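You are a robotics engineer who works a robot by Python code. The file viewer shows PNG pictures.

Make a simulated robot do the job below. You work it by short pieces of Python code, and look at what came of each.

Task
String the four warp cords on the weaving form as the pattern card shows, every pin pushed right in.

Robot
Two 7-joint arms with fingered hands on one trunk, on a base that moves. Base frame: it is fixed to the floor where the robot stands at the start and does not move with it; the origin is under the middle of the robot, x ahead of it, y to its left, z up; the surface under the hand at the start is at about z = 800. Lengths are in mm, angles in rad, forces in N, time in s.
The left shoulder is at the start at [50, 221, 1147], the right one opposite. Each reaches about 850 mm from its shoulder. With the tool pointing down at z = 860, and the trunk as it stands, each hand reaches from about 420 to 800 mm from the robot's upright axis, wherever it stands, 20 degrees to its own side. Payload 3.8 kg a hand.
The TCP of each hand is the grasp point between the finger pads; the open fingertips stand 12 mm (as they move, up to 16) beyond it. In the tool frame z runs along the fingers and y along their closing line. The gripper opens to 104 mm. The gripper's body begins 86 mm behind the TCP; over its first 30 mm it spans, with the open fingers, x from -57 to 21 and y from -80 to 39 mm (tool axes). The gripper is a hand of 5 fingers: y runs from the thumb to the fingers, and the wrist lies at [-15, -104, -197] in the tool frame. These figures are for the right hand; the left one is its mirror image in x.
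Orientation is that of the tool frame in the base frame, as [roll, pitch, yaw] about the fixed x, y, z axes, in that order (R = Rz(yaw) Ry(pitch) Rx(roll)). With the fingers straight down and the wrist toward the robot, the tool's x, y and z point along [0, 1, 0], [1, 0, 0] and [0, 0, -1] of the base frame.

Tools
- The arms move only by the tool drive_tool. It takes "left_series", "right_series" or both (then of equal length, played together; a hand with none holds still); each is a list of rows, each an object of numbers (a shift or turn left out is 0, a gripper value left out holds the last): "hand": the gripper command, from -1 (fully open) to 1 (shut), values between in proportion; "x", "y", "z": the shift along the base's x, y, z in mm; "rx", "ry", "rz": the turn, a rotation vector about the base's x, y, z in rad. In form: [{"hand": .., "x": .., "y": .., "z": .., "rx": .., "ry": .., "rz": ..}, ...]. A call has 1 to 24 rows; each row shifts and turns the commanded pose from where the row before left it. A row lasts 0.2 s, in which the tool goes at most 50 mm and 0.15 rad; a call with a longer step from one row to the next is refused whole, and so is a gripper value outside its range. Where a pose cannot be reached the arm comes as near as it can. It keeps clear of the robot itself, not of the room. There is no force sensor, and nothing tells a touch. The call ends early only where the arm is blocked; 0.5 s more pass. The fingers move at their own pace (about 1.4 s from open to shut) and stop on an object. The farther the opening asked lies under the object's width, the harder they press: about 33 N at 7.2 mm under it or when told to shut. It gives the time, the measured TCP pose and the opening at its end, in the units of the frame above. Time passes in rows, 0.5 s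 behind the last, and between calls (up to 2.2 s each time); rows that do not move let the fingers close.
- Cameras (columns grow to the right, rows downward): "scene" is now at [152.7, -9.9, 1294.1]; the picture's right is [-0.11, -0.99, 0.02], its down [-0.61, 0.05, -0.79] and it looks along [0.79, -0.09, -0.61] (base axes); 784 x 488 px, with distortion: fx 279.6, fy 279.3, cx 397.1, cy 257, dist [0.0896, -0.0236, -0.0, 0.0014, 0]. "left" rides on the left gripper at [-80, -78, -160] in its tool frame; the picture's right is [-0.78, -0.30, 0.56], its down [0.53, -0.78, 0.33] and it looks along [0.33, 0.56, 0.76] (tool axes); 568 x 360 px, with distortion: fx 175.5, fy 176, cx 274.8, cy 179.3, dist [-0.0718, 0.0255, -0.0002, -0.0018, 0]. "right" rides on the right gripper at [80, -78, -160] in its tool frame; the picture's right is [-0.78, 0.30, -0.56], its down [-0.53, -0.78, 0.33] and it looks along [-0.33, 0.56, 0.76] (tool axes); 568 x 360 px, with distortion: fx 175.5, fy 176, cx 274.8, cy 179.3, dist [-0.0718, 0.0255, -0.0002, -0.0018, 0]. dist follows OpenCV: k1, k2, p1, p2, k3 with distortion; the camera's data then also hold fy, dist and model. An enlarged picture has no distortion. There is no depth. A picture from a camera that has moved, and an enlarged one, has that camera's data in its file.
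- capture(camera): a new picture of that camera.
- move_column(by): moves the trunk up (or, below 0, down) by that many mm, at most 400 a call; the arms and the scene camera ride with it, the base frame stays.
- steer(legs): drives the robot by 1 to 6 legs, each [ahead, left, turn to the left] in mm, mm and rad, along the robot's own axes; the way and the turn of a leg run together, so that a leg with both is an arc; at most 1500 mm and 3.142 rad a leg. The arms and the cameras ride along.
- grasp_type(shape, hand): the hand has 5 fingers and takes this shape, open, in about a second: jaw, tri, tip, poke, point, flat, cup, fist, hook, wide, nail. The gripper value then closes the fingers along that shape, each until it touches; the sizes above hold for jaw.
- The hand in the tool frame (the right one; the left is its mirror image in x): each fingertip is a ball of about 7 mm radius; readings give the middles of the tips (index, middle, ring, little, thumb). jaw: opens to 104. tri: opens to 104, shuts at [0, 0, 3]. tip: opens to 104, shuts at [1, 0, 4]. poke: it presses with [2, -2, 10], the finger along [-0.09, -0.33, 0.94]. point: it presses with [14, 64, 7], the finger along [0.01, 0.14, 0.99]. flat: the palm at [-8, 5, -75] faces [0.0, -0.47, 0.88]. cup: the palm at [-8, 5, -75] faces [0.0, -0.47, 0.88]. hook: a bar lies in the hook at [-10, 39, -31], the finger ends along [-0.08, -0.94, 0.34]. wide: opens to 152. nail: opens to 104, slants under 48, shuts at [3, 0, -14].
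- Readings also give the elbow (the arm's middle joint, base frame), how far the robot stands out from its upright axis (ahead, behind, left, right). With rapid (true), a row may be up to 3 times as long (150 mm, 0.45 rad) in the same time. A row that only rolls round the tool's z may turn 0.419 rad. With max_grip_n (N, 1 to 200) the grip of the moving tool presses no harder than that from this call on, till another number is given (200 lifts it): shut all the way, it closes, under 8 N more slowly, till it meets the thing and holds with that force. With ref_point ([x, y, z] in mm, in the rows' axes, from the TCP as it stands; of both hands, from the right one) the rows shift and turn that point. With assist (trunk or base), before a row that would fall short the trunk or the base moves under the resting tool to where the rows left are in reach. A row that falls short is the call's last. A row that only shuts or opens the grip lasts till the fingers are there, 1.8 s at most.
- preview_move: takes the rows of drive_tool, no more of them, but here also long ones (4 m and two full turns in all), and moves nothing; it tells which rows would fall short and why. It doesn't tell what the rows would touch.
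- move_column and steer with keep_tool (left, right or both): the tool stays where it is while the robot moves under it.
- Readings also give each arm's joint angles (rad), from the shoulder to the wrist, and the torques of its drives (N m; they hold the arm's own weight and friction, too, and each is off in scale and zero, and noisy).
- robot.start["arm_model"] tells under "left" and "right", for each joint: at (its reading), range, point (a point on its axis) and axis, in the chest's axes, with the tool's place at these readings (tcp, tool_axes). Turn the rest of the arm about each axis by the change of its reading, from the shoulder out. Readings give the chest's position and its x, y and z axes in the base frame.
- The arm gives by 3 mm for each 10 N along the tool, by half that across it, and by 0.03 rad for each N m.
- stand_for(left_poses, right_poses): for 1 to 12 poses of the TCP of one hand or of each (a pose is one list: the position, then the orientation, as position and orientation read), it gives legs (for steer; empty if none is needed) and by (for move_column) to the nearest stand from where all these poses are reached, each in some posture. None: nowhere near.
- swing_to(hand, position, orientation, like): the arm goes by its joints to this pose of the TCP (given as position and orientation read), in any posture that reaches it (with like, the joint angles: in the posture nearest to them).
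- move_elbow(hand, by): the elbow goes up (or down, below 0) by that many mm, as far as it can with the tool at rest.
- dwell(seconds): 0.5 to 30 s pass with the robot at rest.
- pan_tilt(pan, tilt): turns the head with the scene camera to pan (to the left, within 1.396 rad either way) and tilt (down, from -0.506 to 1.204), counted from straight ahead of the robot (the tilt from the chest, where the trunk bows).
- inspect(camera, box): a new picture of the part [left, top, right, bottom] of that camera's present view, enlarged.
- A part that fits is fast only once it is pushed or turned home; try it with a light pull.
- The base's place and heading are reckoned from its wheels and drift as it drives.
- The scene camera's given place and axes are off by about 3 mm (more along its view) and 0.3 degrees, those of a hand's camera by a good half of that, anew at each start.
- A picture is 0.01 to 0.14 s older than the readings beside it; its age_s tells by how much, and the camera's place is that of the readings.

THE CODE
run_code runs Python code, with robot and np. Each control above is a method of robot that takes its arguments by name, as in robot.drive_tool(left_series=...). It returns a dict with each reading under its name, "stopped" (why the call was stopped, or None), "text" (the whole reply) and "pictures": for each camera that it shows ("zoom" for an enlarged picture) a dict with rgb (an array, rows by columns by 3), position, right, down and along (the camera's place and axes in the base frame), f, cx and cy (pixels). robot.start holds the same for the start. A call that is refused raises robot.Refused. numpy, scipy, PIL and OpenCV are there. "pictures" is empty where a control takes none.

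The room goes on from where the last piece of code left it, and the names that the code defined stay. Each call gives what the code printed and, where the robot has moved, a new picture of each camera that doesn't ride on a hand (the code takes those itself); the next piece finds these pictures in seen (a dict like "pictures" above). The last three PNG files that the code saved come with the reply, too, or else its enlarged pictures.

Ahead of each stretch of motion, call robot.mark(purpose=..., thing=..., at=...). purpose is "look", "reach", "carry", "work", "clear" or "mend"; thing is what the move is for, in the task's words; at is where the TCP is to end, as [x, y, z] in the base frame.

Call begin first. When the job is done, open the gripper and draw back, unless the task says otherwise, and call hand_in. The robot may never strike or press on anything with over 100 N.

Request:
begin()

```text
The code runs in /workdir/runs/start0.
time_s: 0.0
left_position: [513.7, 171.1, 1132.1]
left_orientation: [3.14, 0.0, 1.572]
left_gripper_width: 103.6
left_shape: jaw
left_fingertips: [[-6.1, 57.7, 2.9], [10.4, 59.3, 4.2], [28.2, 60.1, -0.6], [43.8, 56.5, -19.1], [0.4, -58.7, 1.8]]
left_joint angles: [1.374, 0.616, -0.574, 1.923, 0.892, -2.011, 0.749]
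left_joint torques: [15.47, 2.47, 6.23, -0.24, -0.45, 0.71, 0.04]
left_elbow: [291.0, 377.9, 1085.9]
right_position: [533.6, -308.2, 1059.1]
right_orientation: [-3.141, 0.001, 1.57]
right_gripper_width: 103.7
right_shape: jaw
right_fingertips: [[6.4, 57.9, 3.3], [-10.9, 58.5, 4.0], [-27.9, 59.1, 0.5], [-43.1, 57.0, -18.9], [-0.3, -59.2, 2.2]]
right_joint angles: [1.189, 1.119, -0.616, 1.911, -2.018, 1.555, -2.574]
right_joint torques: [9.78, 5.5, 7.94, 0.62, -0.33, -0.72, -0.04]
right_elbow: [186.0, -476.1, 1097.2]
trunk travel left (down, up): [-225.0, 231.0]
robot x, y, heading: [0.5, 0.1, -0.005]
stands out: [610.0, 316.0, 455.0, 554.0]
chest position: [11.3, -0.3, 1151.4]
chest axes: [[0.99, 0.0, -0.1411], [0.0, 1.0, 0.0], [0.1411, 0.0, 0.99]]
head pan, tilt: [-0.108, 0.515]
at 0 s; pictures: scene
```

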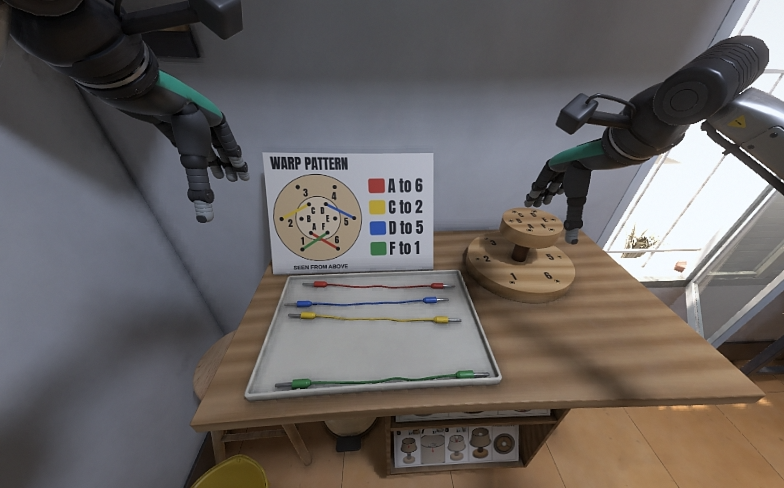

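```python
import numpy as np, cv2, json
from PIL import Image
print(robot.start.keys())
for k,v in robot.start.items():
    if k not in ('pictures','text'): print(k, v)
p=robot.start['pictures']['scene']
print({k:(v if k!='rgb' else v.shape) for k,v in p.items()})
z1=robot.inspect(camera='scene',box=[250,140,450,290])
z2=robot.inspect(camera='scene',box=[455,195,595,315])
z3=robot.inspect(camera='scene',box=[235,255,515,410])
print({k:(v if k!='rgb' else v.shape) for k,v in z2['pictures']['zoom'].items()})
```

```text
dict_keys(['stopped', 'text', 'time_s', 'left_position', 'left_orientation', 'left_gripper_width', 'left_shape', 'left_fingertips', 'left_joint angles', 'left_joint torques', 'left_elbow', 'right_position', 'right_orientation', 'right_gripper_width', 'right_shape', 'right_fingertips', 'right_joint angles', 'right_joint torques', 'right_elbow', 'trunk travel left (down, up)', 'robot x, y, heading', 'stands out', 'chest position', 'chest axes', 'head pan, tilt', 'pictures', 'arm_model'])
stopped None
time_s 0.0
left_position [513.7, 171.1, 1132.1]
left_orientation [3.14, 0.0, 1.572]
left_gripper_width 103.6
left_shape jaw
left_fingertips [[-6.1, 57.7, 2.9], [10.4, 59.3, 4.2], [28.2, 60.1, -0.6], [43.8, 56.5, -19.1], [0.4, -58.7, 1.8]]
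left_joint angles [1.374, 0.616, -0.574, 1.923, 0.892, -2.011, 0.749]
left_joint torques [15.47, 2.47, 6.23, -0.24, -0.45, 0.71, 0.04]
left_elbow [291.0, 377.9, 1085.9]
right_position [533.6, -308.2, 1059.1]
right_orientation [-3.141, 0.001, 1.57]
right_gripper_width 103.7
right_shape jaw
right_fingertips [[6.4, 57.9, 3.3], [-10.9, 58.5, 4.0], [-27.9, 59.1, 0.5], [-43.1, 57.0, -18.9], [-0.3, -59.2, 2.2]]
right_joint angles [1.189, 1.119, -0.616, 1.911, -2.018, 1.555, -2.574]
right_joint torques [9.78, 5.5, 7.94, 0.62, -0.33, -0.72, -0.04]
right_elbow [186.0, -476.1, 1097.2]
trunk travel left (down, up) [-225.0, 231.0]
robot x, y, heading [0.5, 0.1, -0.005]
stands out [610.0, 316.0, 455.0, 554.0]
chest position [11.3, -0.3, 1151.4]
chest axes [[0.99, 0.0, -0.1411], [0.0, 1.0, 0.0], [0.1411, 0.0, 0.99]]
head pan, tilt [-0.108, 0.515]
arm_model {'left': {'at': [1.37288, 0.61628, -0.57421, 1.92335, 0.89239, -2.0101, 0.74805], 'range': [[-1.15192, 2.96706], [-0.40143, 2.56563], [-2.56563, 2.56563], [0.03491, 2.51327], [-2.86234, 2.86234], [-2.00713, 2.00713], [-3.00197, 3.00197]], 'point': [[39.7, 152.1, 0.2], [39.7, 221.1, 0.2], [109.8, 271.8, -13.8], [287.3, 376.8, -24.0], [331.9, 323.7, 60.1], [369.2, 186.4, 231.9], [408.2, 186.4, 193.1]], 'axis': [[0.0, -1.0, 0.0], [0.1963, 0.0, 0.9805], [-0.8002, -0.5779, 0.1602], [0.3692, -0.6852, -0.6278], [-0.1672, 0.6155, -0.7702], [-0.4801, -0.7331, -0.4817], [-0.7083, -0.0001, 0.7059]], 'slides': [False, False, False, False, False, False, False], 'tcp': [500.4, 171.4, 51.3], 'tool_axes': [[-0.0002, 1.0, -0.0001], [0.99, 0.0002, 0.1408], [0.1408, 0.0, -0.99]]}, 'right': {'at': [1.18874, 1.11893, -0.6154, 1.91061, -2.01725, 1.55526, -2.57419], 'range': [[-1.15192, 2.96706], [-0.40143, 2.56563], [-2.56563, 2.56563], [0.03491, 2.51327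], [-2.86234, 2.86234], [-2.00713, 2.00713], [-3.00197, 3.00197]], 'point': [[39.7, -152.0, 0.2], [39.7, -221.1, 0.2], [75.2, -299.9, -14.0], [181.2, -476.3, -30.6], [263.9, -442.5, 32.0], [399.1, -322.6, 162.7], [438.0, -322.6, 123.9]], 'axis': [[0.0, -1.0, 0.0], [-0.3726, 0.0, -0.928], [0.4051, -0.8997, -0.1626], [-0.4666, -0.3564, 0.8095], [0.6062, 0.5376, 0.5861], [-0.3795, 0.8432, -0.3809], [0.7083, -0.0001, -0.7059]], 'slides': [False, False, False, False, False, False, False], 'tcp': [530.3, -307.6, -17.9], 'tool_axes': [[-0.0001, 1.0, -0.0002], [0.99, 0.0001, 0.1408], [0.1408, -0.0002, -0.99]]}}
{'position': array([ 152.7,   -9.9, 1294.1]), 'right': array([-0.1076, -0.9941,  0.0153]), 'down': array([-0.6079,  0.0536, -0.7922]), 'along': array([ 0.7867, -0.0946, -0.61  ]), 'f': 279.6, 'cx': 397.1, 'cy': 257.0, 'fy': 279.3, 'dist': array([ 0.0896, -0.0236, -0.    ,  0.0014,  0.    ]), 'model': 'radial', 'age_s': 0.026, 'rgb': (488, 784, 3)}
{'position': array([ 152.7,   -9.9, 1294.1]), 'right': array([-0.1076, -0.9941,  0.0153]), 'down': array([-0.6079,  0.0536, -0.7922]), 'along': array([ 0.7867, -0.0946, -0.61  ]), 'f': 1146.4, 'cx': -115.9, 'cy': 252.2, 'age_s': 0.026, 'rgb': (488, 784, 3)}
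at 0 s; pictures: 002_zoom.png, 003_zoom.png, 004_zoom.png
```

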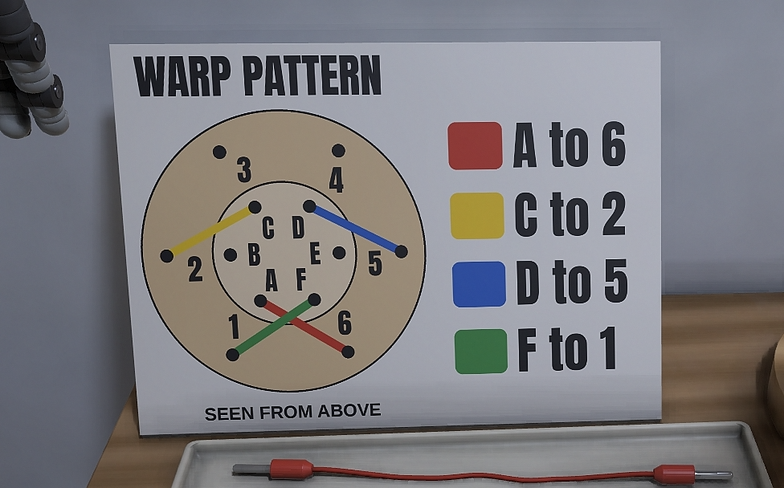

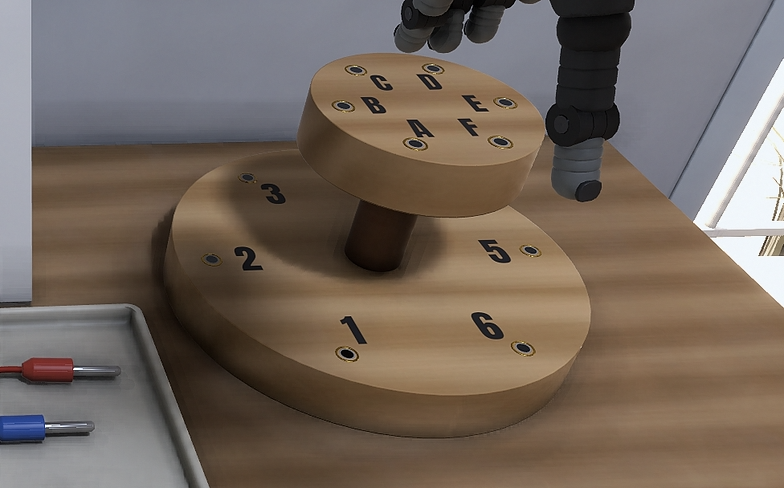

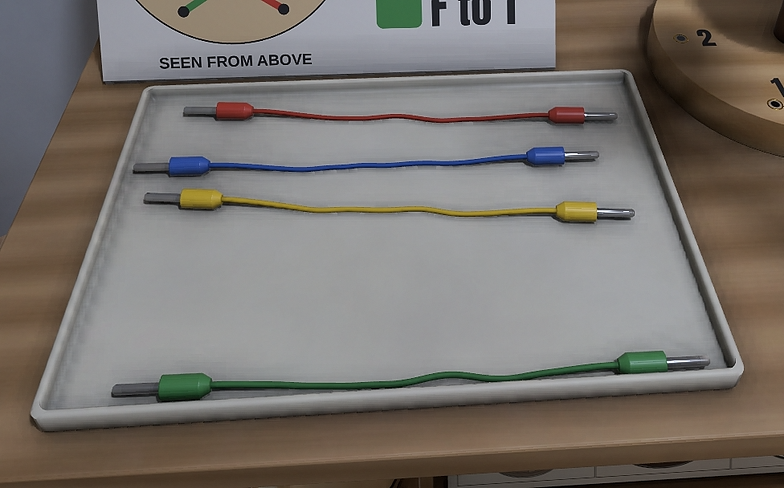

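```python
def save(p,name):
    Image.fromarray(p['rgb']).save(name)
P={}
P['zl']=robot.inspect(camera='scene',box=[275,275,355,325])['pictures']['zoom']
P['zr']=robot.inspect(camera='scene',box=[405,275,485,325])['pictures']['zoom']
P['zt']=robot.inspect(camera='scene',box=[490,200,570,250])['pictures']['zoom']
```

```text
at 0 s; pictures: 005_zoom.png, 006_zoom.png, 007_zoom.png
```

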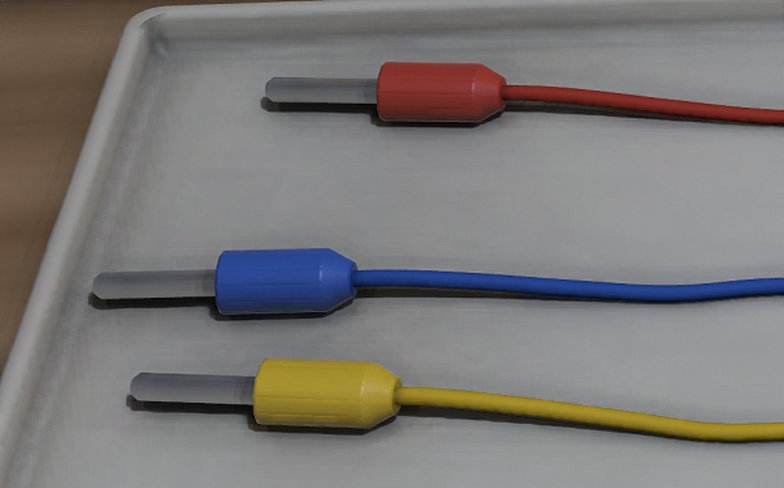

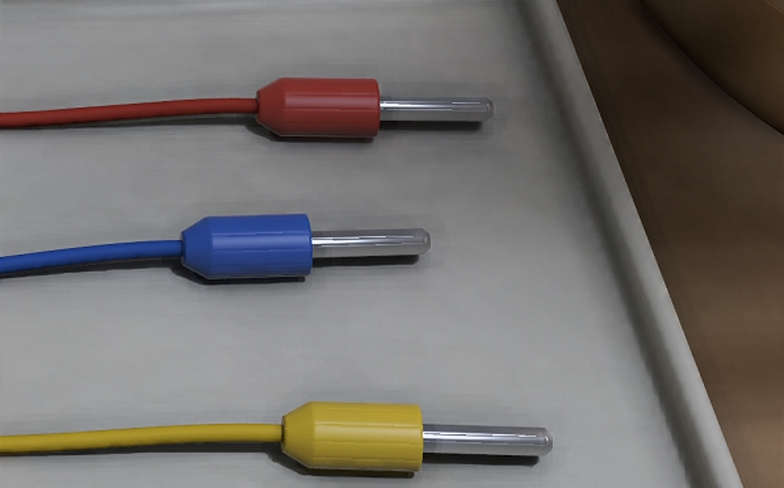

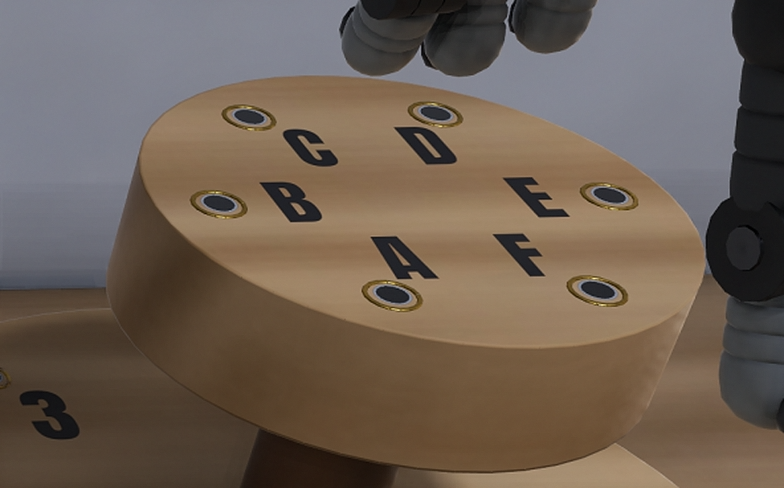

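```python
P['l0']=robot.capture(camera='left')['pictures']['left']
P['r0']=robot.capture(camera='right')['pictures']['right']
save(P['l0'],'l0.png');save(P['r0'],'r0.png')
for k in ('l0','r0'): print({a:(v if a!='rgb' else v.shape) for a,v in P[k].items()})
```

```text
{'position': array([ 437.2,   90.5, 1291.6]), 'right': array([-0.2959, -0.7766, -0.5561]), 'down': array([-0.7777,  0.534 , -0.3318]), 'along': array([ 0.5547,  0.3343, -0.7619]), 'f': 175.5, 'cx': 274.8, 'cy': 179.3, 'fy': 176.0, 'dist': array([-0.0718,  0.0255, -0.0002, -0.0018,  0.    ]), 'model': 'radial', 'age_s': 0.043, 'rgb': (360, 568, 3)}
{'position': array([ 455.9, -228.4, 1218.8]), 'right': array([ 0.2972, -0.776 ,  0.5562]), 'down': array([-0.7772, -0.5351, -0.3313]), 'along': array([ 0.5547, -0.3338, -0.7622]), 'f': 175.5, 'cx': 274.8, 'cy': 179.3, 'fy': 176.0, 'dist': array([-0.0718,  0.0255, -0.0002, -0.0018,  0.    ]), 'model': 'radial', 'age_s': 0.036, 'rgb': (360, 568, 3)}
at 0 s; pictures: l0.png, r0.png
```

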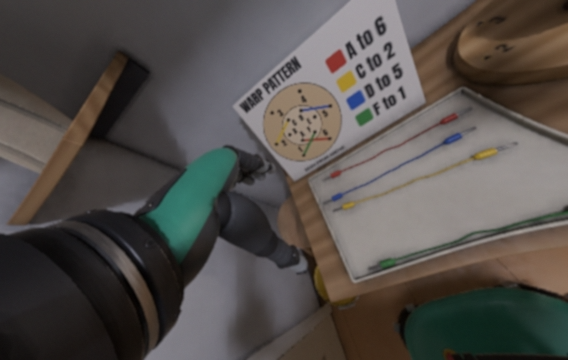

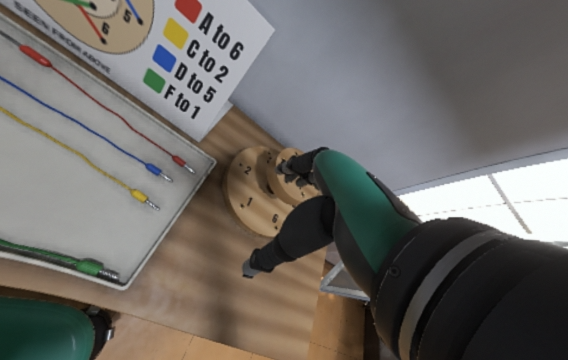

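```python
def ray(p,u,v):
    if 'dist' in p and p.get('dist') is not None:
        K=np.array([[p['f'],0,p['cx']],[0,p['fy'],p['cy']],[0,0,1.]])
        x,y=cv2.undistortPointsIter(np.array([[[u,v]]],float),K,np.array(p['dist'],float),None,None,(3,100,1e-9))[0,0]
    else:
        x=(u-p['cx'])/p['f'];y=(v-p['cy'])/p['f']
    d=np.array(p['along'])+x*np.array(p['right'])+y*np.array(p['down'])
    return np.array(p['position'],float),d/np.linalg.norm(d)
def onz(p,u,v,z):
    o,d=ray(p,u,v); return o+d*(z-o[2])/d[2]
def proj(p,X):
    X=np.array(X,float)-p['position']
    c=np.array([X@p['right'],X@p['down'],X@p['along']])
    if 'dist' in p and p.get('dist') is not None:
        K=np.array([[p['f'],0,p['cx']],[0,p['fy'],p['cy']],[0,0,1.]])
        return cv2.projectPoints(c.reshape(1,3),np.zeros(3),np.zeros(3),K,np.array(p['dist'],float))[0][0,0]
    return np.array([p['cx']+p['f']*c[0]/c[2],p['cy']+p['f']*c[1]/c[2]])
def tri(obs):
    A=np.zeros((3,3));b=np.zeros(3)
    rs=[ray(*o) for o in obs]
    for o,d in rs:
        M=np.eye(3)-np.outer(d,d);A+=M;b+=M@o
    X=np.linalg.solve(A,b)
    return X,[round(float(np.linalg.norm(np.cross(X-o,d))),1) for o,d in rs]
np.set_printoptions(precision=3,suppress=True,linewidth=160)
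P['rz1']=robot.inspect(camera='right',box=[105,135,225,225])['pictures']['zoom']
P['rz2']=robot.inspect(camera='right',box=[205,135,345,245])['pictures']['zoom']
P['lz1']=robot.inspect(camera='left',box=[420,95,540,175])['pictures']['zoom']
```

```text
at 0 s; pictures: 010_zoom.png, 011_zoom.png, 012_zoom.png
```

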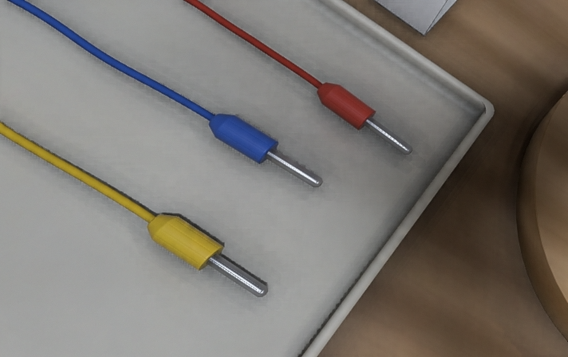

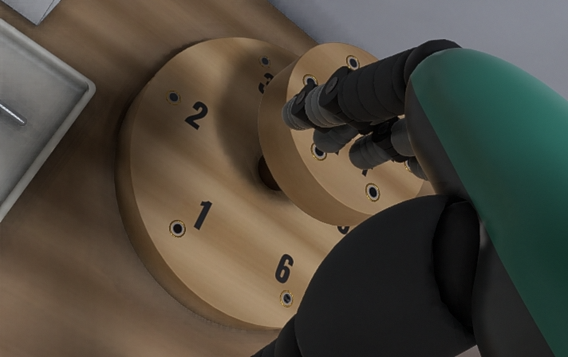

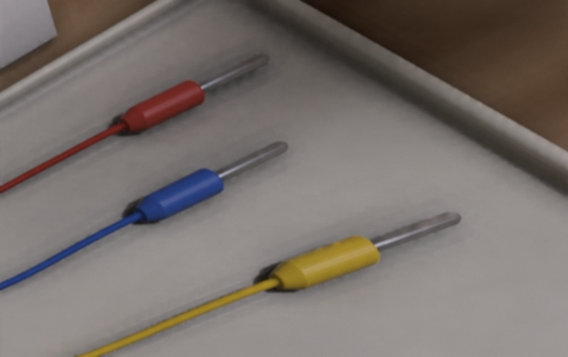

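```python
P['z2']=z2['pictures']['zoom'];P['z3']=z3['pictures']['zoom']
obs={
'red tip':[('zr',494,109),('rz1',411,152),('lz1',268,59)],
'red sh':[('zr',379,108),('rz1',367,120),('lz1',202,88)],
'red neck':[('zr',257,106),('rz1',320,86),('lz1',122,126)],
'blue tip':[('zr',431,241),('rz1',321,184),('lz1',287,147)],
'blue sh':[('zr',311,244),('rz1',269,153),('lz1',220,177)],
'blue neck':[('zr',183,248),('rz1',213,118),('lz1',139,215)],
'yel tip':[('zr',553,441),('rz1',267,293),('lz1',461,217)],
'yel sh':[('zr',422,437),('rz1',212,257),('lz1',375,247)],
'yel neck':[('zr',283,433),('rz1',154,218),('lz1',277,282)],
'1':[('z2',346.5,354),('rz2',177,228.5)],
'2':[('z2',211.5,259.5),('rz2',174,97.5)],
'3':[('z2',247,177.5),('rz2',265,61.5)],
'6':[('z2',523,348),('rz2',287,298.5)],
'F':[('zt',597,291),('rz2',373,192)],
'A':[('zt',392,295),('rz2',319,151)],
}
for k,o in obs.items():
    print(k,*tri([(P[a],u,v) for a,u,v in o]))
```

```text
red tip [ 633.565 -211.836  819.827] [1.4, 0.8, 1.4]
red sh [ 635.337 -183.108  822.879] [0.3, 0.5, 0.4]
red neck [ 640.577 -152.513  820.06 ] [1.1, 1.1, 1.0]
blue tip [ 590.626 -184.477  819.931] [1.4, 0.7, 1.4]
blue sh [ 591.222 -156.047  822.605] [0.4, 0.8, 0.5]
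blue neck [ 594.633 -125.233  819.877] [1.0, 1.2, 1.1]
yel tip [ 529.226 -196.269  819.872] [1.2, 0.8, 1.2]
yel sh [ 532.45  -167.574  822.173] [0.1, 0.2, 0.2]
yel neck [ 537.674 -137.177  819.972] [0.9, 0.6, 0.9]
1 [ 611.494 -337.48   844.961] [0.7, 0.7]
2 [ 706.764 -289.847  843.238] [1.3, 1.3]
3 [ 794.351 -345.855  844.657] [1.6, 1.6]
6 [ 605.969 -442.203  846.301] [0.3, 0.3]
F [ 654.734 -415.321  958.638] [0.7, 0.7]
A [ 657.622 -367.41   957.997] [1.0, 1.0]
at 0 s; pictures: none, as the robot has not moved
```

```python
S=robot.start['pictures']['scene'];P['s0']=S
for n,(u,v,z) in dict(tFL=(193,422,810),tFR=(765,396,810),tBR=(580,230,810),tBL=(272,262,810),trayFL=(245,397,826),trayFR=(501,379,826),trayBR=(459,270,826),trayBL=(288,277,826),cardL=(273,275,812),cardR=(434,269,812)).items():
    print(n,onz(S,u,v,z))
print('tray corner',tri([(P['z2'],134,305),(P['rz1'],492,108)]))
print('card corner',tri([(P['z2'],32,301),(P['rz1'],424,33)]))
print('card top R',tri([(S,433.5,153),(P['r0'],274,31)]))
print('card top L',tri([(S,263,153),(P['l0'],233,104)]))
for n,(u,v) in dict(rt=(265,90),rs=(378,91),rn=(505,93),bt=(93,285),bs=(217,282),bn=(356,278),yt=(130,386),ys=(255,391),yn=(399,395)).items():
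    print(n,onz(P['zl'],u,v,820.5))
for n,(u,v) in dict(gt=(111,390),gs=(160,388),gn=(211,384),gtR=(709,361),gsR=(667,362),gnR=(617,364)).items():
    print(n,onz(P['z3'],u,v,820.5))
for n,(u,v) in dict(A=(392,295),B=(218,204),C=(249,117),D=(435,114),E=(609,196),F=(597,291)).items():
    print(n,onz(P['zt'],u,v,958))
for n,(u,v) in {'1':(346.5,354),'2':(211.5,259.5),'3':(247,177.5),'5':(530,250),'6':(523,348)}.items():
    print(n,onz(P['z2'],u,v,845))
P['zgl']=robot.inspect(camera='scene',box=[260,360,340,410])['pictures']['zoom']
P['zgr']=robot.inspect(camera='scene',box=[430,350,510,400])['pictures']['zoom']
P['zh']=robot.inspect(camera='scene',box=[500,60,760,260])['pictures']['zoom']
```

```text
tFL [389.501 274.213 810.   ]
tFR [ 344.701 -654.792  810.   ]
tBR [ 866.046 -679.28   810.   ]
tBL [784.715 254.661 810.   ]
trayFL [409.82  202.003 826.   ]
trayFR [ 395.896 -224.277  826.   ]
trayBR [ 687.407 -236.205  826.   ]
trayBL [699.692 193.968 826.   ]
cardL [727.47  238.472 812.   ]
cardR [ 713.291 -177.52   812.   ]
tray corner (array([ 685.415, -235.224,  826.747]), [1.6, 1.6])
card corner (array([ 712.798, -175.714,  812.4  ]), [0.5, 0.5])
card top R (array([ 861.882, -182.646, 1065.902]), [2.5, 2.5])
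card top L (array([ 880.829,  227.693, 1067.844]), [3.7, 3.7])
rt [676.064 157.902 820.5  ]
rs [673.128 129.892 820.5  ]
rn [669.503  98.35  820.5  ]
bt [612.87  186.946 820.5  ]
bs [611.165 158.795 820.5  ]
bn [609.449 127.124 820.5  ]
yt [581.174 172.632 820.5  ]
ys [577.1   144.917 820.5  ]
yn [572.929 113.115 820.5  ]
gt [426.679 162.895 820.5  ]
gs [425.021 133.51  820.5  ]
gn [424.537 102.895 820.5  ]
gtR [ 408.753 -209.416  820.5  ]
gsR [ 410.747 -182.444  820.5  ]
gnR [ 412.576 -150.323  820.5  ]
A [ 658.226 -366.601  958.   ]
B [ 701.432 -343.744  958.   ]
C [ 742.932 -370.352  958.   ]
D [ 740.624 -419.132  958.   ]
E [ 697.256 -441.782  958.   ]
F [ 655.877 -415.391  958.   ]
1 [ 611.887 -336.852  845.   ]
2 [ 705.806 -288.007  845.   ]
3 [ 795.475 -344.801  845.   ]
5 [ 697.169 -500.129  845.   ]
6 [ 607.356 -443.172  845.   ]
at 0 s; pictures: 013_zoom.png, 014_zoom.png, 015_zoom.png
```

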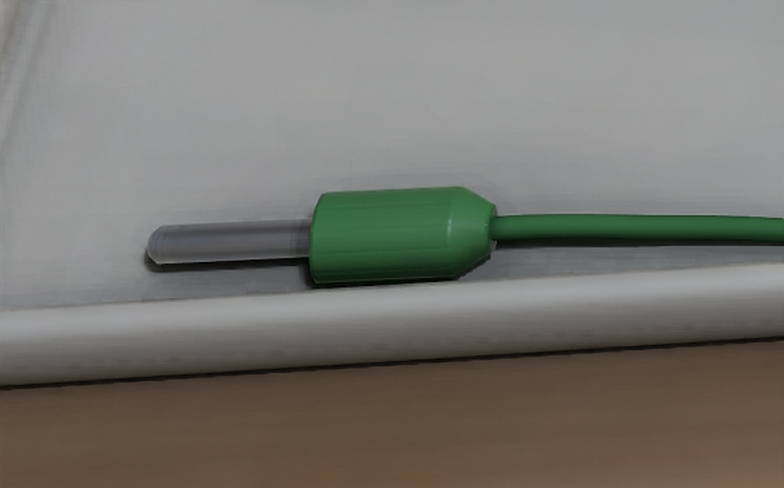

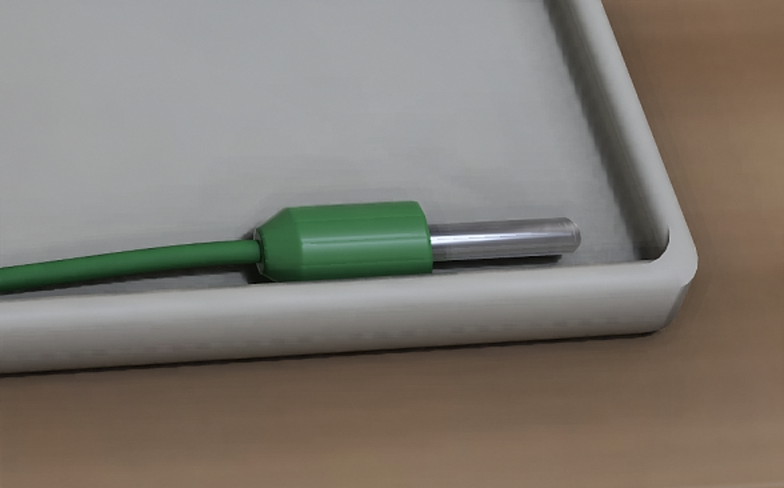

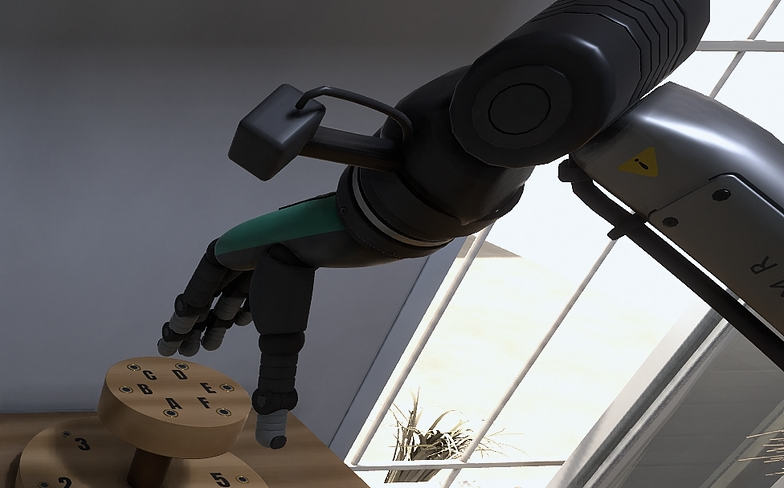

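```python
from scipy.spatial.transform import Rotation as Rot, Slerp
from scipy.optimize import least_squares
AM=robot.start['arm_model']
def rodr(a,t):
    K=np.array([[0,-a[2],a[1]],[a[2],0,-a[0]],[-a[1],a[0],0]]);return np.eye(3)+np.sin(t)*K+(1-np.cos(t))*K@K
MD={}
for h in ('left','right'):
    m=AM[h];ax=np.array(m['axis']);ax/=np.linalg.norm(ax,axis=1)[:,None]
    MD[h]=dict(at=np.array(m['at']),rng=np.array(m['range']),pt=np.array(m['point']),ax=ax,tcp=np.array(m['tcp']),R=Rot.from_matrix(np.array(m['tool_axes']).T).as_matrix())
def fk(h,q,ch):
    m=MD[h];cp,cR=ch
    R=cR.copy();t=cp.copy();pts=[];axs=[]
    for i in range(7):
        pts.append(R@m['pt'][i]+t);axs.append(R@m['ax'][i])
        Ri=rodr(m['ax'][i],q[i]-m['at'][i]);ti=m['pt'][i]-Ri@m['pt'][i]
        t=R@ti+t;R=R@Ri
    return R@m['tcp']+t,R@m['R'],np.array(pts),np.array(axs)
def chest(r): return np.array(r['chest position']),np.array(r['chest axes']).T
def pose(r,h): return np.array(r[h+'_position']),Rot.from_euler('xyz',r[h+'_orientation']).as_matrix()
def ik(h,p,R,ch,q0,it=60,wnull=0.0,qn=None):
    m=MD[h];q=np.array(q0,float);lo=m['rng'][:,0]+0.02;hi=m['rng'][:,1]-0.02
    for k in range(it):
        pp,RR,pts,axs=fk(h,q,ch)
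        e=np.r_[(p-pp)/300,Rot.from_matrix(R@RR.T).as_rotvec()]
        if np.linalg.norm(e)<1e-4 and (wnull==0 or k>it-5):break
        J=np.vstack([np.cross(axs,pp-pts).T/300,axs.T])
        act=np.ones(7)
        for _ in range(3):
            Ja=J*act
            Jp=Ja.T@np.linalg.inv(Ja@Ja.T+1e-3*np.eye(6))
            dq=Jp@e
            if wnull and k<it-8:
                mid=(lo+hi)/2;hw=(hi-lo)/2
                g=-((q-mid)/hw)**5 if qn is None else (qn-q)
                dq+=wnull*(np.diag(act)-Jp@Ja)@g
            bad=((q<=lo+1e-9)&(dq<0))|((q>=hi-1e-9)&(dq>0))
            if not (bad&(act>0)).any():break
            act[bad]=0
        n=np.abs(dq).max()
        if n>0.4:dq*=0.4/n
        q=np.clip(q+dq,lo,hi)
    pp,RR,pts,axs=fk(h,q,ch)
    return q,np.linalg.norm(p-pp),np.linalg.norm(Rot.from_matrix(R@RR.T).as_rotvec()),pts
r0=robot.start;ch0=chest(r0)
for h in ('left','right'):
    p,R,pts,axs=fk(h,r0[h+'_joint angles'],ch0);print(h,p,pose(r0,h)[0]);print(pts);print((pts-p)@R)
R0=np.array([[0,1,0],[1,0,0],[0,0,-1.]]).T
def Rx(d):return rodr(np.array([1.,0,0]),np.radians(d))
def Ry(d):return rodr(np.array([0,1.,0]),np.radians(d))
def Rz(d):return rodr(np.array([0,0,1.]),np.radians(d))
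def eul(R):return Rot.from_matrix(R).as_euler('xyz').tolist()
rng=np.random.default_rng(0)
def sols(h,p,R,ch,n=8):
    out=[]
    m=MD[h]
    seeds=[np.array(r0[h+'_joint angles'])]+[np.array([1.0,0.8,-0.6,1.5,a,b,c]) for a,b,c in [(0,0,0),(1,-1,0.7),(-1,1,-1),(-2,1.5,-2.5),(2,1,2),(-1,-1,1),(1,1,-1)]]
    for s in seeds[:n]:
        q,ep,er,pts=ik(h,np.array(p,float),R,ch,s,wnull=0.5)
        if ep<1 and er<0.01:
            mar=min((q-m['rng'][:,0]).min(),(m['rng'][:,1]-q).min())
            if not any(np.abs(q-o[0]).max()<0.4 for o in out): out.append((q,mar,pts[3]))
    return out
for h,p,s in (('right',[637,-168,824],1),('left',[671,115,824],-1)):
    for t in (-50,-40,-30,0,30,45):
        print(h,t)
        for q,mar,el in sols(h,p,Rx(s*t)@R0,ch0): print('   ',q,round(mar,2),el.round())
```

```text
left [ 513.939  171.209 1132.091] [ 513.7  171.1 1132.1]
[[  50.631  151.8   1145.996]
 [  50.631  220.8   1145.996]
 [ 118.095  271.48  1122.316]
 [ 292.446  376.435 1087.362]
 [ 348.391  323.364 1164.403]
 [ 409.397  186.123 1329.332]
 [ 442.558  186.157 1285.436]]
[[ -18.65  -463.338  -14.031]
 [  50.35  -463.224  -14.056]
 [ 100.927 -395.683    9.626]
 [ 205.607 -221.168   44.591]
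 [ 152.415 -165.289  -32.415]
 [  15.015 -104.461 -197.277]
 [  15.009  -71.313 -153.371]]
right [ 533.83  -307.879 1058.827] [ 533.6 -308.2 1059.1]
[[  50.631 -152.3   1145.996]
 [  50.631 -221.4   1145.996]
 [  83.773 -300.203 1126.941]
 [ 186.374 -476.604 1095.568]
 [ 277.073 -442.747 1145.846]
 [ 429.33  -322.741 1256.094]
 [ 462.387 -322.772 1212.209]]
[[ 155.543 -483.172  -87.395]
 [  86.443 -483.178  -87.334]
 [   7.654 -450.046  -68.204]
 [-168.728 -347.465  -36.657]
 [-134.923 -256.754  -86.949]
 [ -15.026 -104.466 -197.273]
 [ -15.021  -71.417 -153.382]]
right -50
    [ 1.704  0.145 -2.171  1.16  -2.338  1.424 -2.12 ] 0.4 [ 343. -240. 1127.]
    [ 0.876  0.046 -0.744  1.16  -0.515 -1.535  0.287] 0.45 [ 263. -215.  944.]
    [ 1.112  0.209 -1.183  1.16  -0.087 -1.611  0.532] 0.4 [ 297. -255.  991.]
    [ 0.816 -0.03  -0.606  1.16   2.487  1.487 -2.927] 0.08 [ 251. -196.  934.]
right -40
    [ 1.732  0.26  -2.11   1.265 -2.319  1.334 -2.068] 0.46 [ 340. -272. 1137.]
    [ 0.874  0.12  -0.722  1.265 -0.338 -1.525  0.329] 0.48 [ 263. -237.  944.]
    [ 1.215  0.329 -1.304  1.265  0.185 -1.552  0.68 ] 0.45 [ 305. -289. 1017.]
    [ 0.785 -0.005 -0.524  1.265  2.609  1.468 -2.938] 0.06 [ 246. -205.  928.]
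right -30
    [ 1.735  0.378 -2.039  1.348 -2.308  1.236 -2.037] 0.53 [ 332. -305. 1139.]
    [ 0.898  0.225 -0.746  1.348 -0.111 -1.503  0.415] 0.5 [ 265. -267.  951.]
    [ 1.252  0.428 -1.32   1.348  0.348 -1.461  0.765] 0.55 [ 303. -317. 1029.]
    [ 0.752  0.007 -0.426  1.348  2.729  1.442 -2.955] 0.05 [ 240. -211.  922.]
right 0
    [ 1.607  0.697 -1.78   1.475 -2.211  0.892 -2.065] 0.65 [ 291. -387. 1114.]
    [ 0.965  0.553 -0.839  1.475  0.533 -1.218  0.666] 0.79 [ 255. -356.  984.]
    [ 0.71  -0.381  0.287  1.475  2.788  1.301  2.905] 0.02 [ 222. -121.  930.]
right 30
    [ 1.365  0.865 -1.529  1.412 -1.731  0.51  -2.416] 0.59 [ 250. -425. 1075.]
    [ 0.81   0.646 -0.641  1.412  1.037 -0.895  0.512] 1.05 [ 220. -383.  970.]
    [ 1.999  0.622 -2.546  1.411 -0.184  0.083  2.922] 0.02 [ 294. -378. 1192.]
    [ 1.148  0.836 -1.209  1.412  1.286 -0.637  0.672] 1.1 [ 239. -420. 1039.]
right 45
    [ 0.919  0.784 -0.91   1.31  -1.525  0.616 -2.818] 0.18 [ 220. -411. 1000.]
    [ 0.727  0.614 -0.517  1.31   1.35  -0.815  0.298] 1.02 [ 209. -378.  954.]
    [ 1.772  0.767 -2.284  1.31   0.283  0.254  2.39 ] 0.28 [ 277. -408. 1140.]
left -50
    [ 1.265 -0.055 -1.311  0.724  0.028 -1.476  0.593] 0.35 [ 315.  176. 1027.]
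    [ 1.583 -0.101 -2.112  0.723 -2.317  1.357 -2.286] 0.3 [ 334.  166. 1094.]
    [ 1.005 -0.255 -0.514  0.723  2.361  1.368 -2.822] 0.15 [279. 133. 984.]
left -40
    [ 1.287  0.074 -1.324  0.902  0.192 -1.455  0.664] 0.48 [ 321.  214. 1032.]
    [ 1.648  0.028 -2.068  0.901 -2.264  1.289 -2.193] 0.43 [ 342.  203. 1113.]
    [ 0.951 -0.198 -0.47   0.901  2.499  1.368 -2.859] 0.14 [274. 150. 969.]
left -30
    [ 1.301  0.186 -1.316  1.032  0.332 -1.398  0.73 ] 0.59 [ 322.  247. 1036.]
    [ 1.681  0.149 -2.017  1.031 -2.229  1.2   -2.128] 0.55 [ 343.  238. 1124.]
    [ 0.906 -0.163 -0.396  1.032  2.624  1.353 -2.888] 0.11 [269. 162. 958.]
left 0
    [ 1.192  0.432 -1.107  1.245  0.618 -1.131  0.779] 0.83 [ 297.  319. 1020.]
    [ 1.629  0.475 -1.82   1.245 -2.133  0.872 -2.075] 0.73 [ 322.  329. 1116.]
left 30
    [ 0.956  0.502 -0.762  1.237  0.988 -0.86   0.558] 0.9 [259. 343. 979.]
    [ 1.417  0.668 -1.576  1.237 -1.738  0.511 -2.369] 0.63 [ 287.  378. 1074.]
    [ 1.944  0.421 -2.546  1.237 -0.09   0.106  2.97 ] 0.02 [ 322.  325. 1185.]
    [ 1.195  0.636 -1.207  1.237  1.219 -0.667  0.699] 1.04 [ 274.  372. 1031.]
left 45
    [ 0.844  0.447 -0.559  1.151  1.242 -0.805  0.32 ] 0.85 [244. 333. 956.]
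    [ 1.077  0.635 -1.075  1.15  -1.529  0.563 -2.767] 0.23 [ 261.  373. 1009.]
    [ 1.75   0.566 -2.306  1.15   0.386  0.249  2.413] 0.26 [ 309.  359. 1136.]
at 0 s; pictures: none, as the robot has not moved
```

```python
robot.mark(purpose='reach',thing='red cord pin',at=[637,-168,824])
r=robot.grasp_type(shape='tip',hand='right')
r=robot.grasp_type(shape='tip',hand='left')
print(r['text'])
P['zh2']=robot.inspect(camera='scene',box=[500,120,660,260])['pictures']['zoom']
P['zh3']=robot.inspect(camera='scene',box=[100,60,300,240])['pictures']['zoom']
P['zh4']=robot.inspect(camera='right',box=[200,110,440,300])['pictures']['zoom']
```

```text
time_s: 1.8
left_position: [513.6, 171.1, 1132.2]
left_orientation: [3.14, 0.0, 1.572]
left_gripper_width: 103.3
left_shape: tip
left_fingertips: [[-0.6, 57.3, 2.3], [9.1, -3.6, -42.2], [25.4, -8.5, -50.7], [36.6, -8.5, -56.3], [0.4, -58.7, 1.8]]
left_joint angles: [1.374, 0.616, -0.574, 1.923, 0.892, -2.011, 0.749]
left_joint torques: [15.61, 2.27, 5.68, -0.38, -0.41, 0.69, 0.02]
left_elbow: [291.0, 377.9, 1085.9]
right_position: [533.5, -308.2, 1059.1]
right_orientation: [-3.141, 0.001, 1.57]
right_gripper_width: 103.8
right_shape: tip
right_fingertips: [[1.3, 57.0, 1.9], [-9.7, -4.2, -47.1], [-25.4, -7.6, -54.8], [-36.9, -8.1, -60.8], [-0.5, -60.3, 2.1]]
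right_joint angles: [1.189, 1.119, -0.616, 1.911, -2.018, 1.555, -2.574]
right_joint torques: [9.52, 5.43, 7.99, 1.07, -0.25, -0.66, -0.11]
right_elbow: [186.0, -476.1, 1097.2]
trunk travel left (down, up): [-225.0, 231.0]
robot x, y, heading: [0.5, 0.1, -0.005]
stands out: [601.0, 316.0, 455.0, 554.0]
chest position: [11.3, -0.4, 1151.4]
chest axes: [[0.99, 0.0, -0.141], [0.0, 1.0, 0.0], [0.141, 0.0, 0.99]]
head pan, tilt: [-0.108, 0.515]
at 2 s; pictures: scene, 018_zoom.png, 019_zoom.png, 020_zoom.png
```

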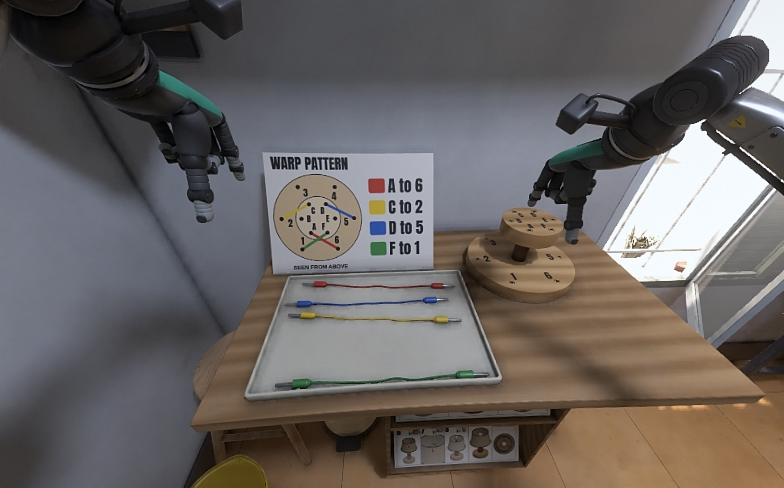

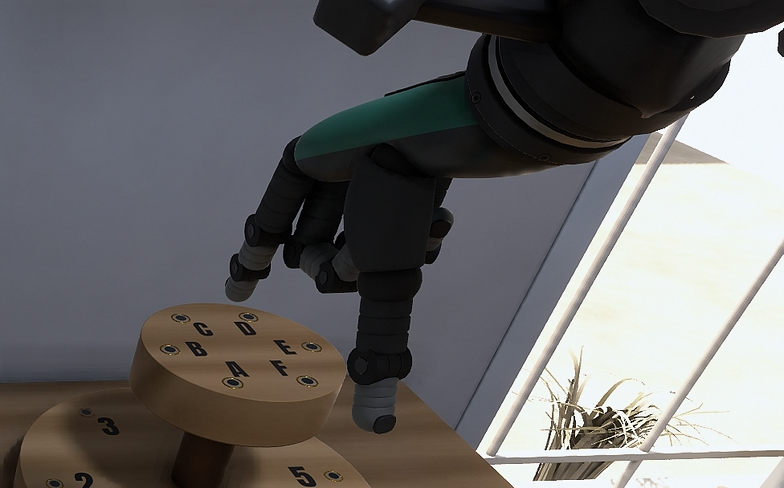

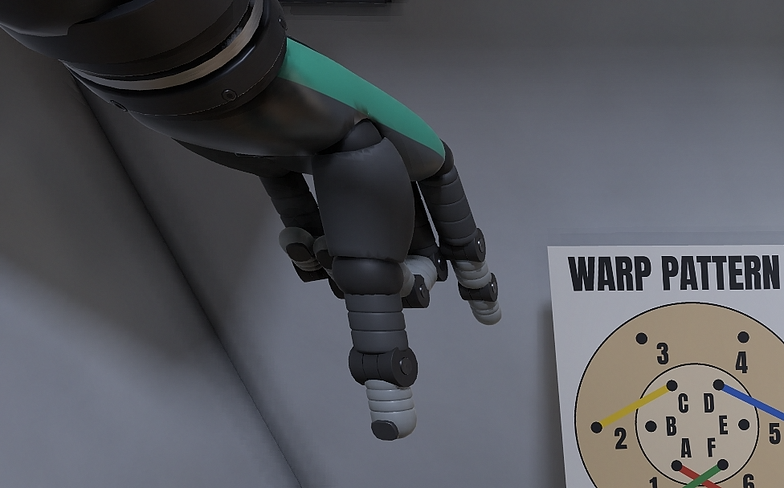

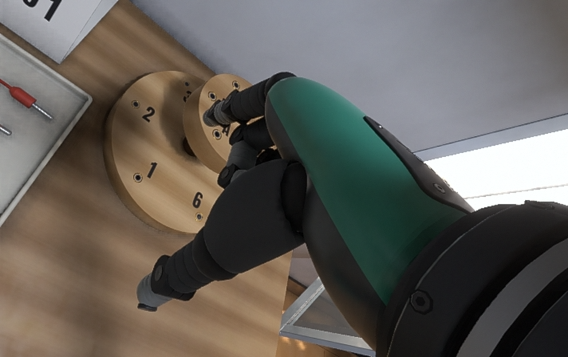

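```python
from scipy.interpolate import CubicSpline, PchipInterpolator
from scipy.spatial.transform import RotationSpline
LAST=r
CMD={h:pose(r,h) for h in ('left','right')}
def unit(v):v=np.array(v,float);return v/np.linalg.norm(v)
def gv(w):return float(np.clip(1-w/52,-1,1))
def sample(start,wps,N=400):
    ps=[start[0]]+[np.array(w[0],float) for w in wps];Rs=[start[1]]+[w[1] for w in wps]
    d=[max(np.linalg.norm(ps[i+1]-ps[i])/50,Rot.from_matrix(Rs[i+1]@Rs[i].T).magnitude()/0.15,1e-3) for i in range(len(wps))]
    t=np.r_[0,np.cumsum(d)]
    if len(wps)==1:
        return t,(lambda s:ps[0]+(ps[1]-ps[0])*s/t[1]),(lambda s,sl=Slerp(t,Rot.from_matrix(Rs)):sl(np.clip(s,0,t[-1])).as_matrix())
    fp=PchipInterpolator(t,np.array(ps))
    rv=np.array([Rot.from_matrix(R@Rs[0].T).as_rotvec() for R in Rs]);fr=PchipInterpolator(t,rv)
    return t,fp,(lambda s:Rot.from_rotvec(fr(s)).as_matrix()@Rs[0])
def ease(n):
    if n<=2:return np.arange(1,n+1)/n
    w=np.ones(n);w[0]=0.55;w[-1]=0.4
    if n>=6:w[0]=0.4;w[1]=0.8;w[-2]=0.7;w[-1]=0.3
    return np.cumsum(w)/w.sum()
def mkrows(h,wps,n,hand=None,hand_at=0):
    t,fp,fr=sample(CMD[h],wps);p,R=CMD[h];rows=[]
    for i,s in enumerate(ease(n)):
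        p2=np.array(fp(s*t[-1]));R2=fr(s*t[-1]);d=p2-p;v=Rot.from_matrix(R2@R.T).as_rotvec()
        row=dict(x=float(d[0]),y=float(d[1]),z=float(d[2]),rx=float(v[0]),ry=float(v[1]),rz=float(v[2]))
        if hand is not None and i>=hand_at:row['hand']=hand
        rows.append(row);p,R=p2,R2
    return rows
def okrows(rows,vmax,wmax):
    return all(np.linalg.norm([r['x'],r['y'],r['z']])<=vmax and np.linalg.norm([r['rx'],r['ry'],r['rz']])<=wmax for r in rows)
def plan(left=None,right=None,hl=None,hr=None,vmax=40,wmax=0.14,nmin=1,hat=0):
    for n in range(nmin,25):
        a={}
        if left:a['left_series']=mkrows('left',left,n,hl,hat)
        if right:a['right_series']=mkrows('right',right,n,hr,hat)
        if all(okrows(v,vmax,wmax) for v in a.values()):return a
    raise Exception('too long')
def brief(r):
    print('t',r.get('time_s'),'stopped',r['stopped'],'base',r.get('robot x, y, heading'),'chest',r.get('chest position'))
    for h in ('left','right'):
        p,R=pose(r,h)
        print(h,p,'err',(p-CMD[h][0]).round(1),np.degrees(Rot.from_matrix(R@CMD[h][1].T).as_rotvec()).round(2),'w',r[h+'_gripper_width'],'idx',r[h+'_fingertips'][0],'th',r[h+'_fingertips'][4],'\n   q',r[h+'_joint angles'],'el',r[h+'_elbow'],'tq',r[h+'_joint torques'])
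def go(left=None,right=None,extra={},quiet=False,**k):
    global LAST
    a=plan(left,right,**k)
    r=robot.drive_tool(**a,**extra);LAST=r
    for h,w in (('left',left),('right',right)):
        if w:CMD[h]=(np.array(w[-1][0],float),w[-1][1]) if not r['stopped'] else pose(r,h)
    if not quiet:brief(r)
    if r['stopped']:print(r['text'])
    return r
def pv(left=None,right=None,**k):
    a=plan(left,right,**k);print(len(list(a.values())[0]),'rows:',robot.preview_move(**a)['text'])
def Rpick(u,t=45):
    u=unit([u[0],u[1],0]);y=np.array([-u[1],u[0],0]);y*=np.sign(y[0])
    z=u*np.sin(np.radians(t))+np.array([0,0,-1.])*np.cos(np.radians(t))
    return np.array([np.cross(y,z),y,z]).T
uR=unit([-0.118,-0.993,0]);gR=np.array([635.8,-183,820.5])-14*uR
RpR=Rpick(uR)
pre=gR-RpR@[0.5,0,5]+[0,8,38]
print(gR,pre)
pv(right=[(pre,RpR)],hr=gv(30))
pv(right=[(pre,RpR),(pre-[0,8,38],RpR)],hr=gv(30))
```

```text
[ 637.452 -169.098  820.5  ] [ 637.828 -157.938  862.389]
9 rows: every row is in reach
right fingertips at the last pose, as now bent (base frame): [[695.0, -165.0, 861.0], [637.0, -130.0, 903.0], [633.0, -135.0, 920.0], [632.0, -139.0, 932.0], [578.0, -152.0, 862.0]]
13 rows: every row is in reach
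right fingertips at the last pose, as now bent (base frame): [[696.0, -173.0, 823.0], [637.0, -138.0, 865.0], [634.0, -144.0, 882.0], [632.0, -147.0, 894.0], [578.0, -160.0, 824.0]]
at 2 s; pictures: scene
```

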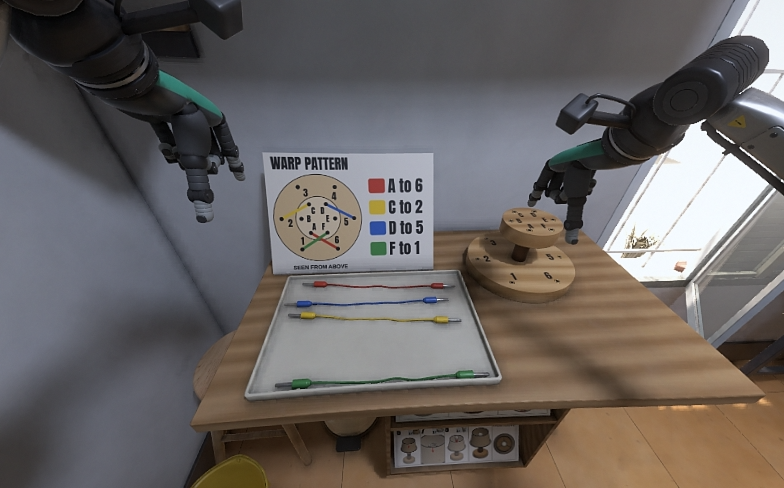

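```python
robot.mark(purpose='reach',thing='red cord, right pin',at=pre.round().tolist())
r=go(right=[(pre,RpR)],hr=gv(30))
def box_at(p,X,w):
    u,v=proj(p,X);H,W=p['rgb'].shape[:2];h=w*H/W
    l=float(np.clip(u-w/2,0,W-w));t=float(np.clip(v-h/2,0,H-h))
    return [int(round(l)),int(round(t)),int(round(l+w)),int(round(t+h))]
def zoom(cam,X,w,key=None):
    full=robot.capture(camera=cam)['pictures'][cam];P[cam]=full
    z=robot.inspect(camera=cam,box=box_at(full,X,w))['pictures']['zoom']
    if key:P[key]=z
    return z
def ann(p,name,pts=(),lines=(),scale=1):
    im=p['rgb'].copy()
    if scale!=1:im=cv2.resize(im,None,fx=scale,fy=scale,interpolation=cv2.INTER_CUBIC)
    f=lambda X:tuple(int(round(c*16)) for c in (proj(p,X)+0.5)*scale-0.5)
    for X in pts:
        r_=0
        if len(X)==2:X,r_=X
        if r_:
            rr=r_*p['f']/((np.array(X)-p['position'])@p['along'])*scale
            cv2.circle(im,f(X),int(rr*16),(0,255,255),1,cv2.LINE_AA,4)
        cv2.circle(im,f(X),24,(255,0,255),-1,cv2.LINE_AA,4)
    for L in lines:
        for a,b in zip(L[:-1],L[1:]):cv2.line(im,f(a),f(b),(0,255,0),1,cv2.LINE_AA,4)
    Image.fromarray(im).save(name)
def tips(r,h):
    p,R=pose(r,h);return [p+R@np.array(r[h+'_fingertips'][i]) for i in (0,4)]
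z=zoom('right',gR+[0,0,20],130,'a1');ann(z,'a1.png',[(t,7) for t in tips(r,'right')]+[gR])
z=zoom('scene',gR+[0,0,20],100,'a2');ann(z,'a2.png',[(t,7) for t in tips(r,'right')]+[gR])
ann(P['right'],'a3.png',scale=1.5)
```

```text
t 4.1 stopped None base [0.5, 0.1, -0.005] chest [11.6, 0.7, 1153.0]
left [ 513.3  171.1 1132.1] err [-0.3  0.  -0.1] [0. 0. 0.] w 104.1 idx [-1.5, 58.5, 1.2] th [0.4, -59.8, 2.2] 
   q [1.368, 0.618, -0.574, 1.925, 0.892, -2.009, 0.749] el [291.0, 377.9, 1085.9] tq [15.55, 3.05, 6.1, -0.11, -0.34, 0.65, 0.06]
right [ 638.3 -157.4  862.4] err [0.5 0.5 0. ] [ 0.11  0.22 -0.08] w 30.5 idx [-0.7, 22.1, 3.1] th [0.3, -22.9, 3.5] 
   q [1.548, 0.215, -1.738, 1.127, -2.559, 1.618, -2.262] el [337.0, -253.9, 1094.6] tq [15.26, 0.55, 7.14, 0.1, -0.74, 0.37, -0.02]
at 4 s; pictures: scene, a1.png, a2.png, a3.png
```

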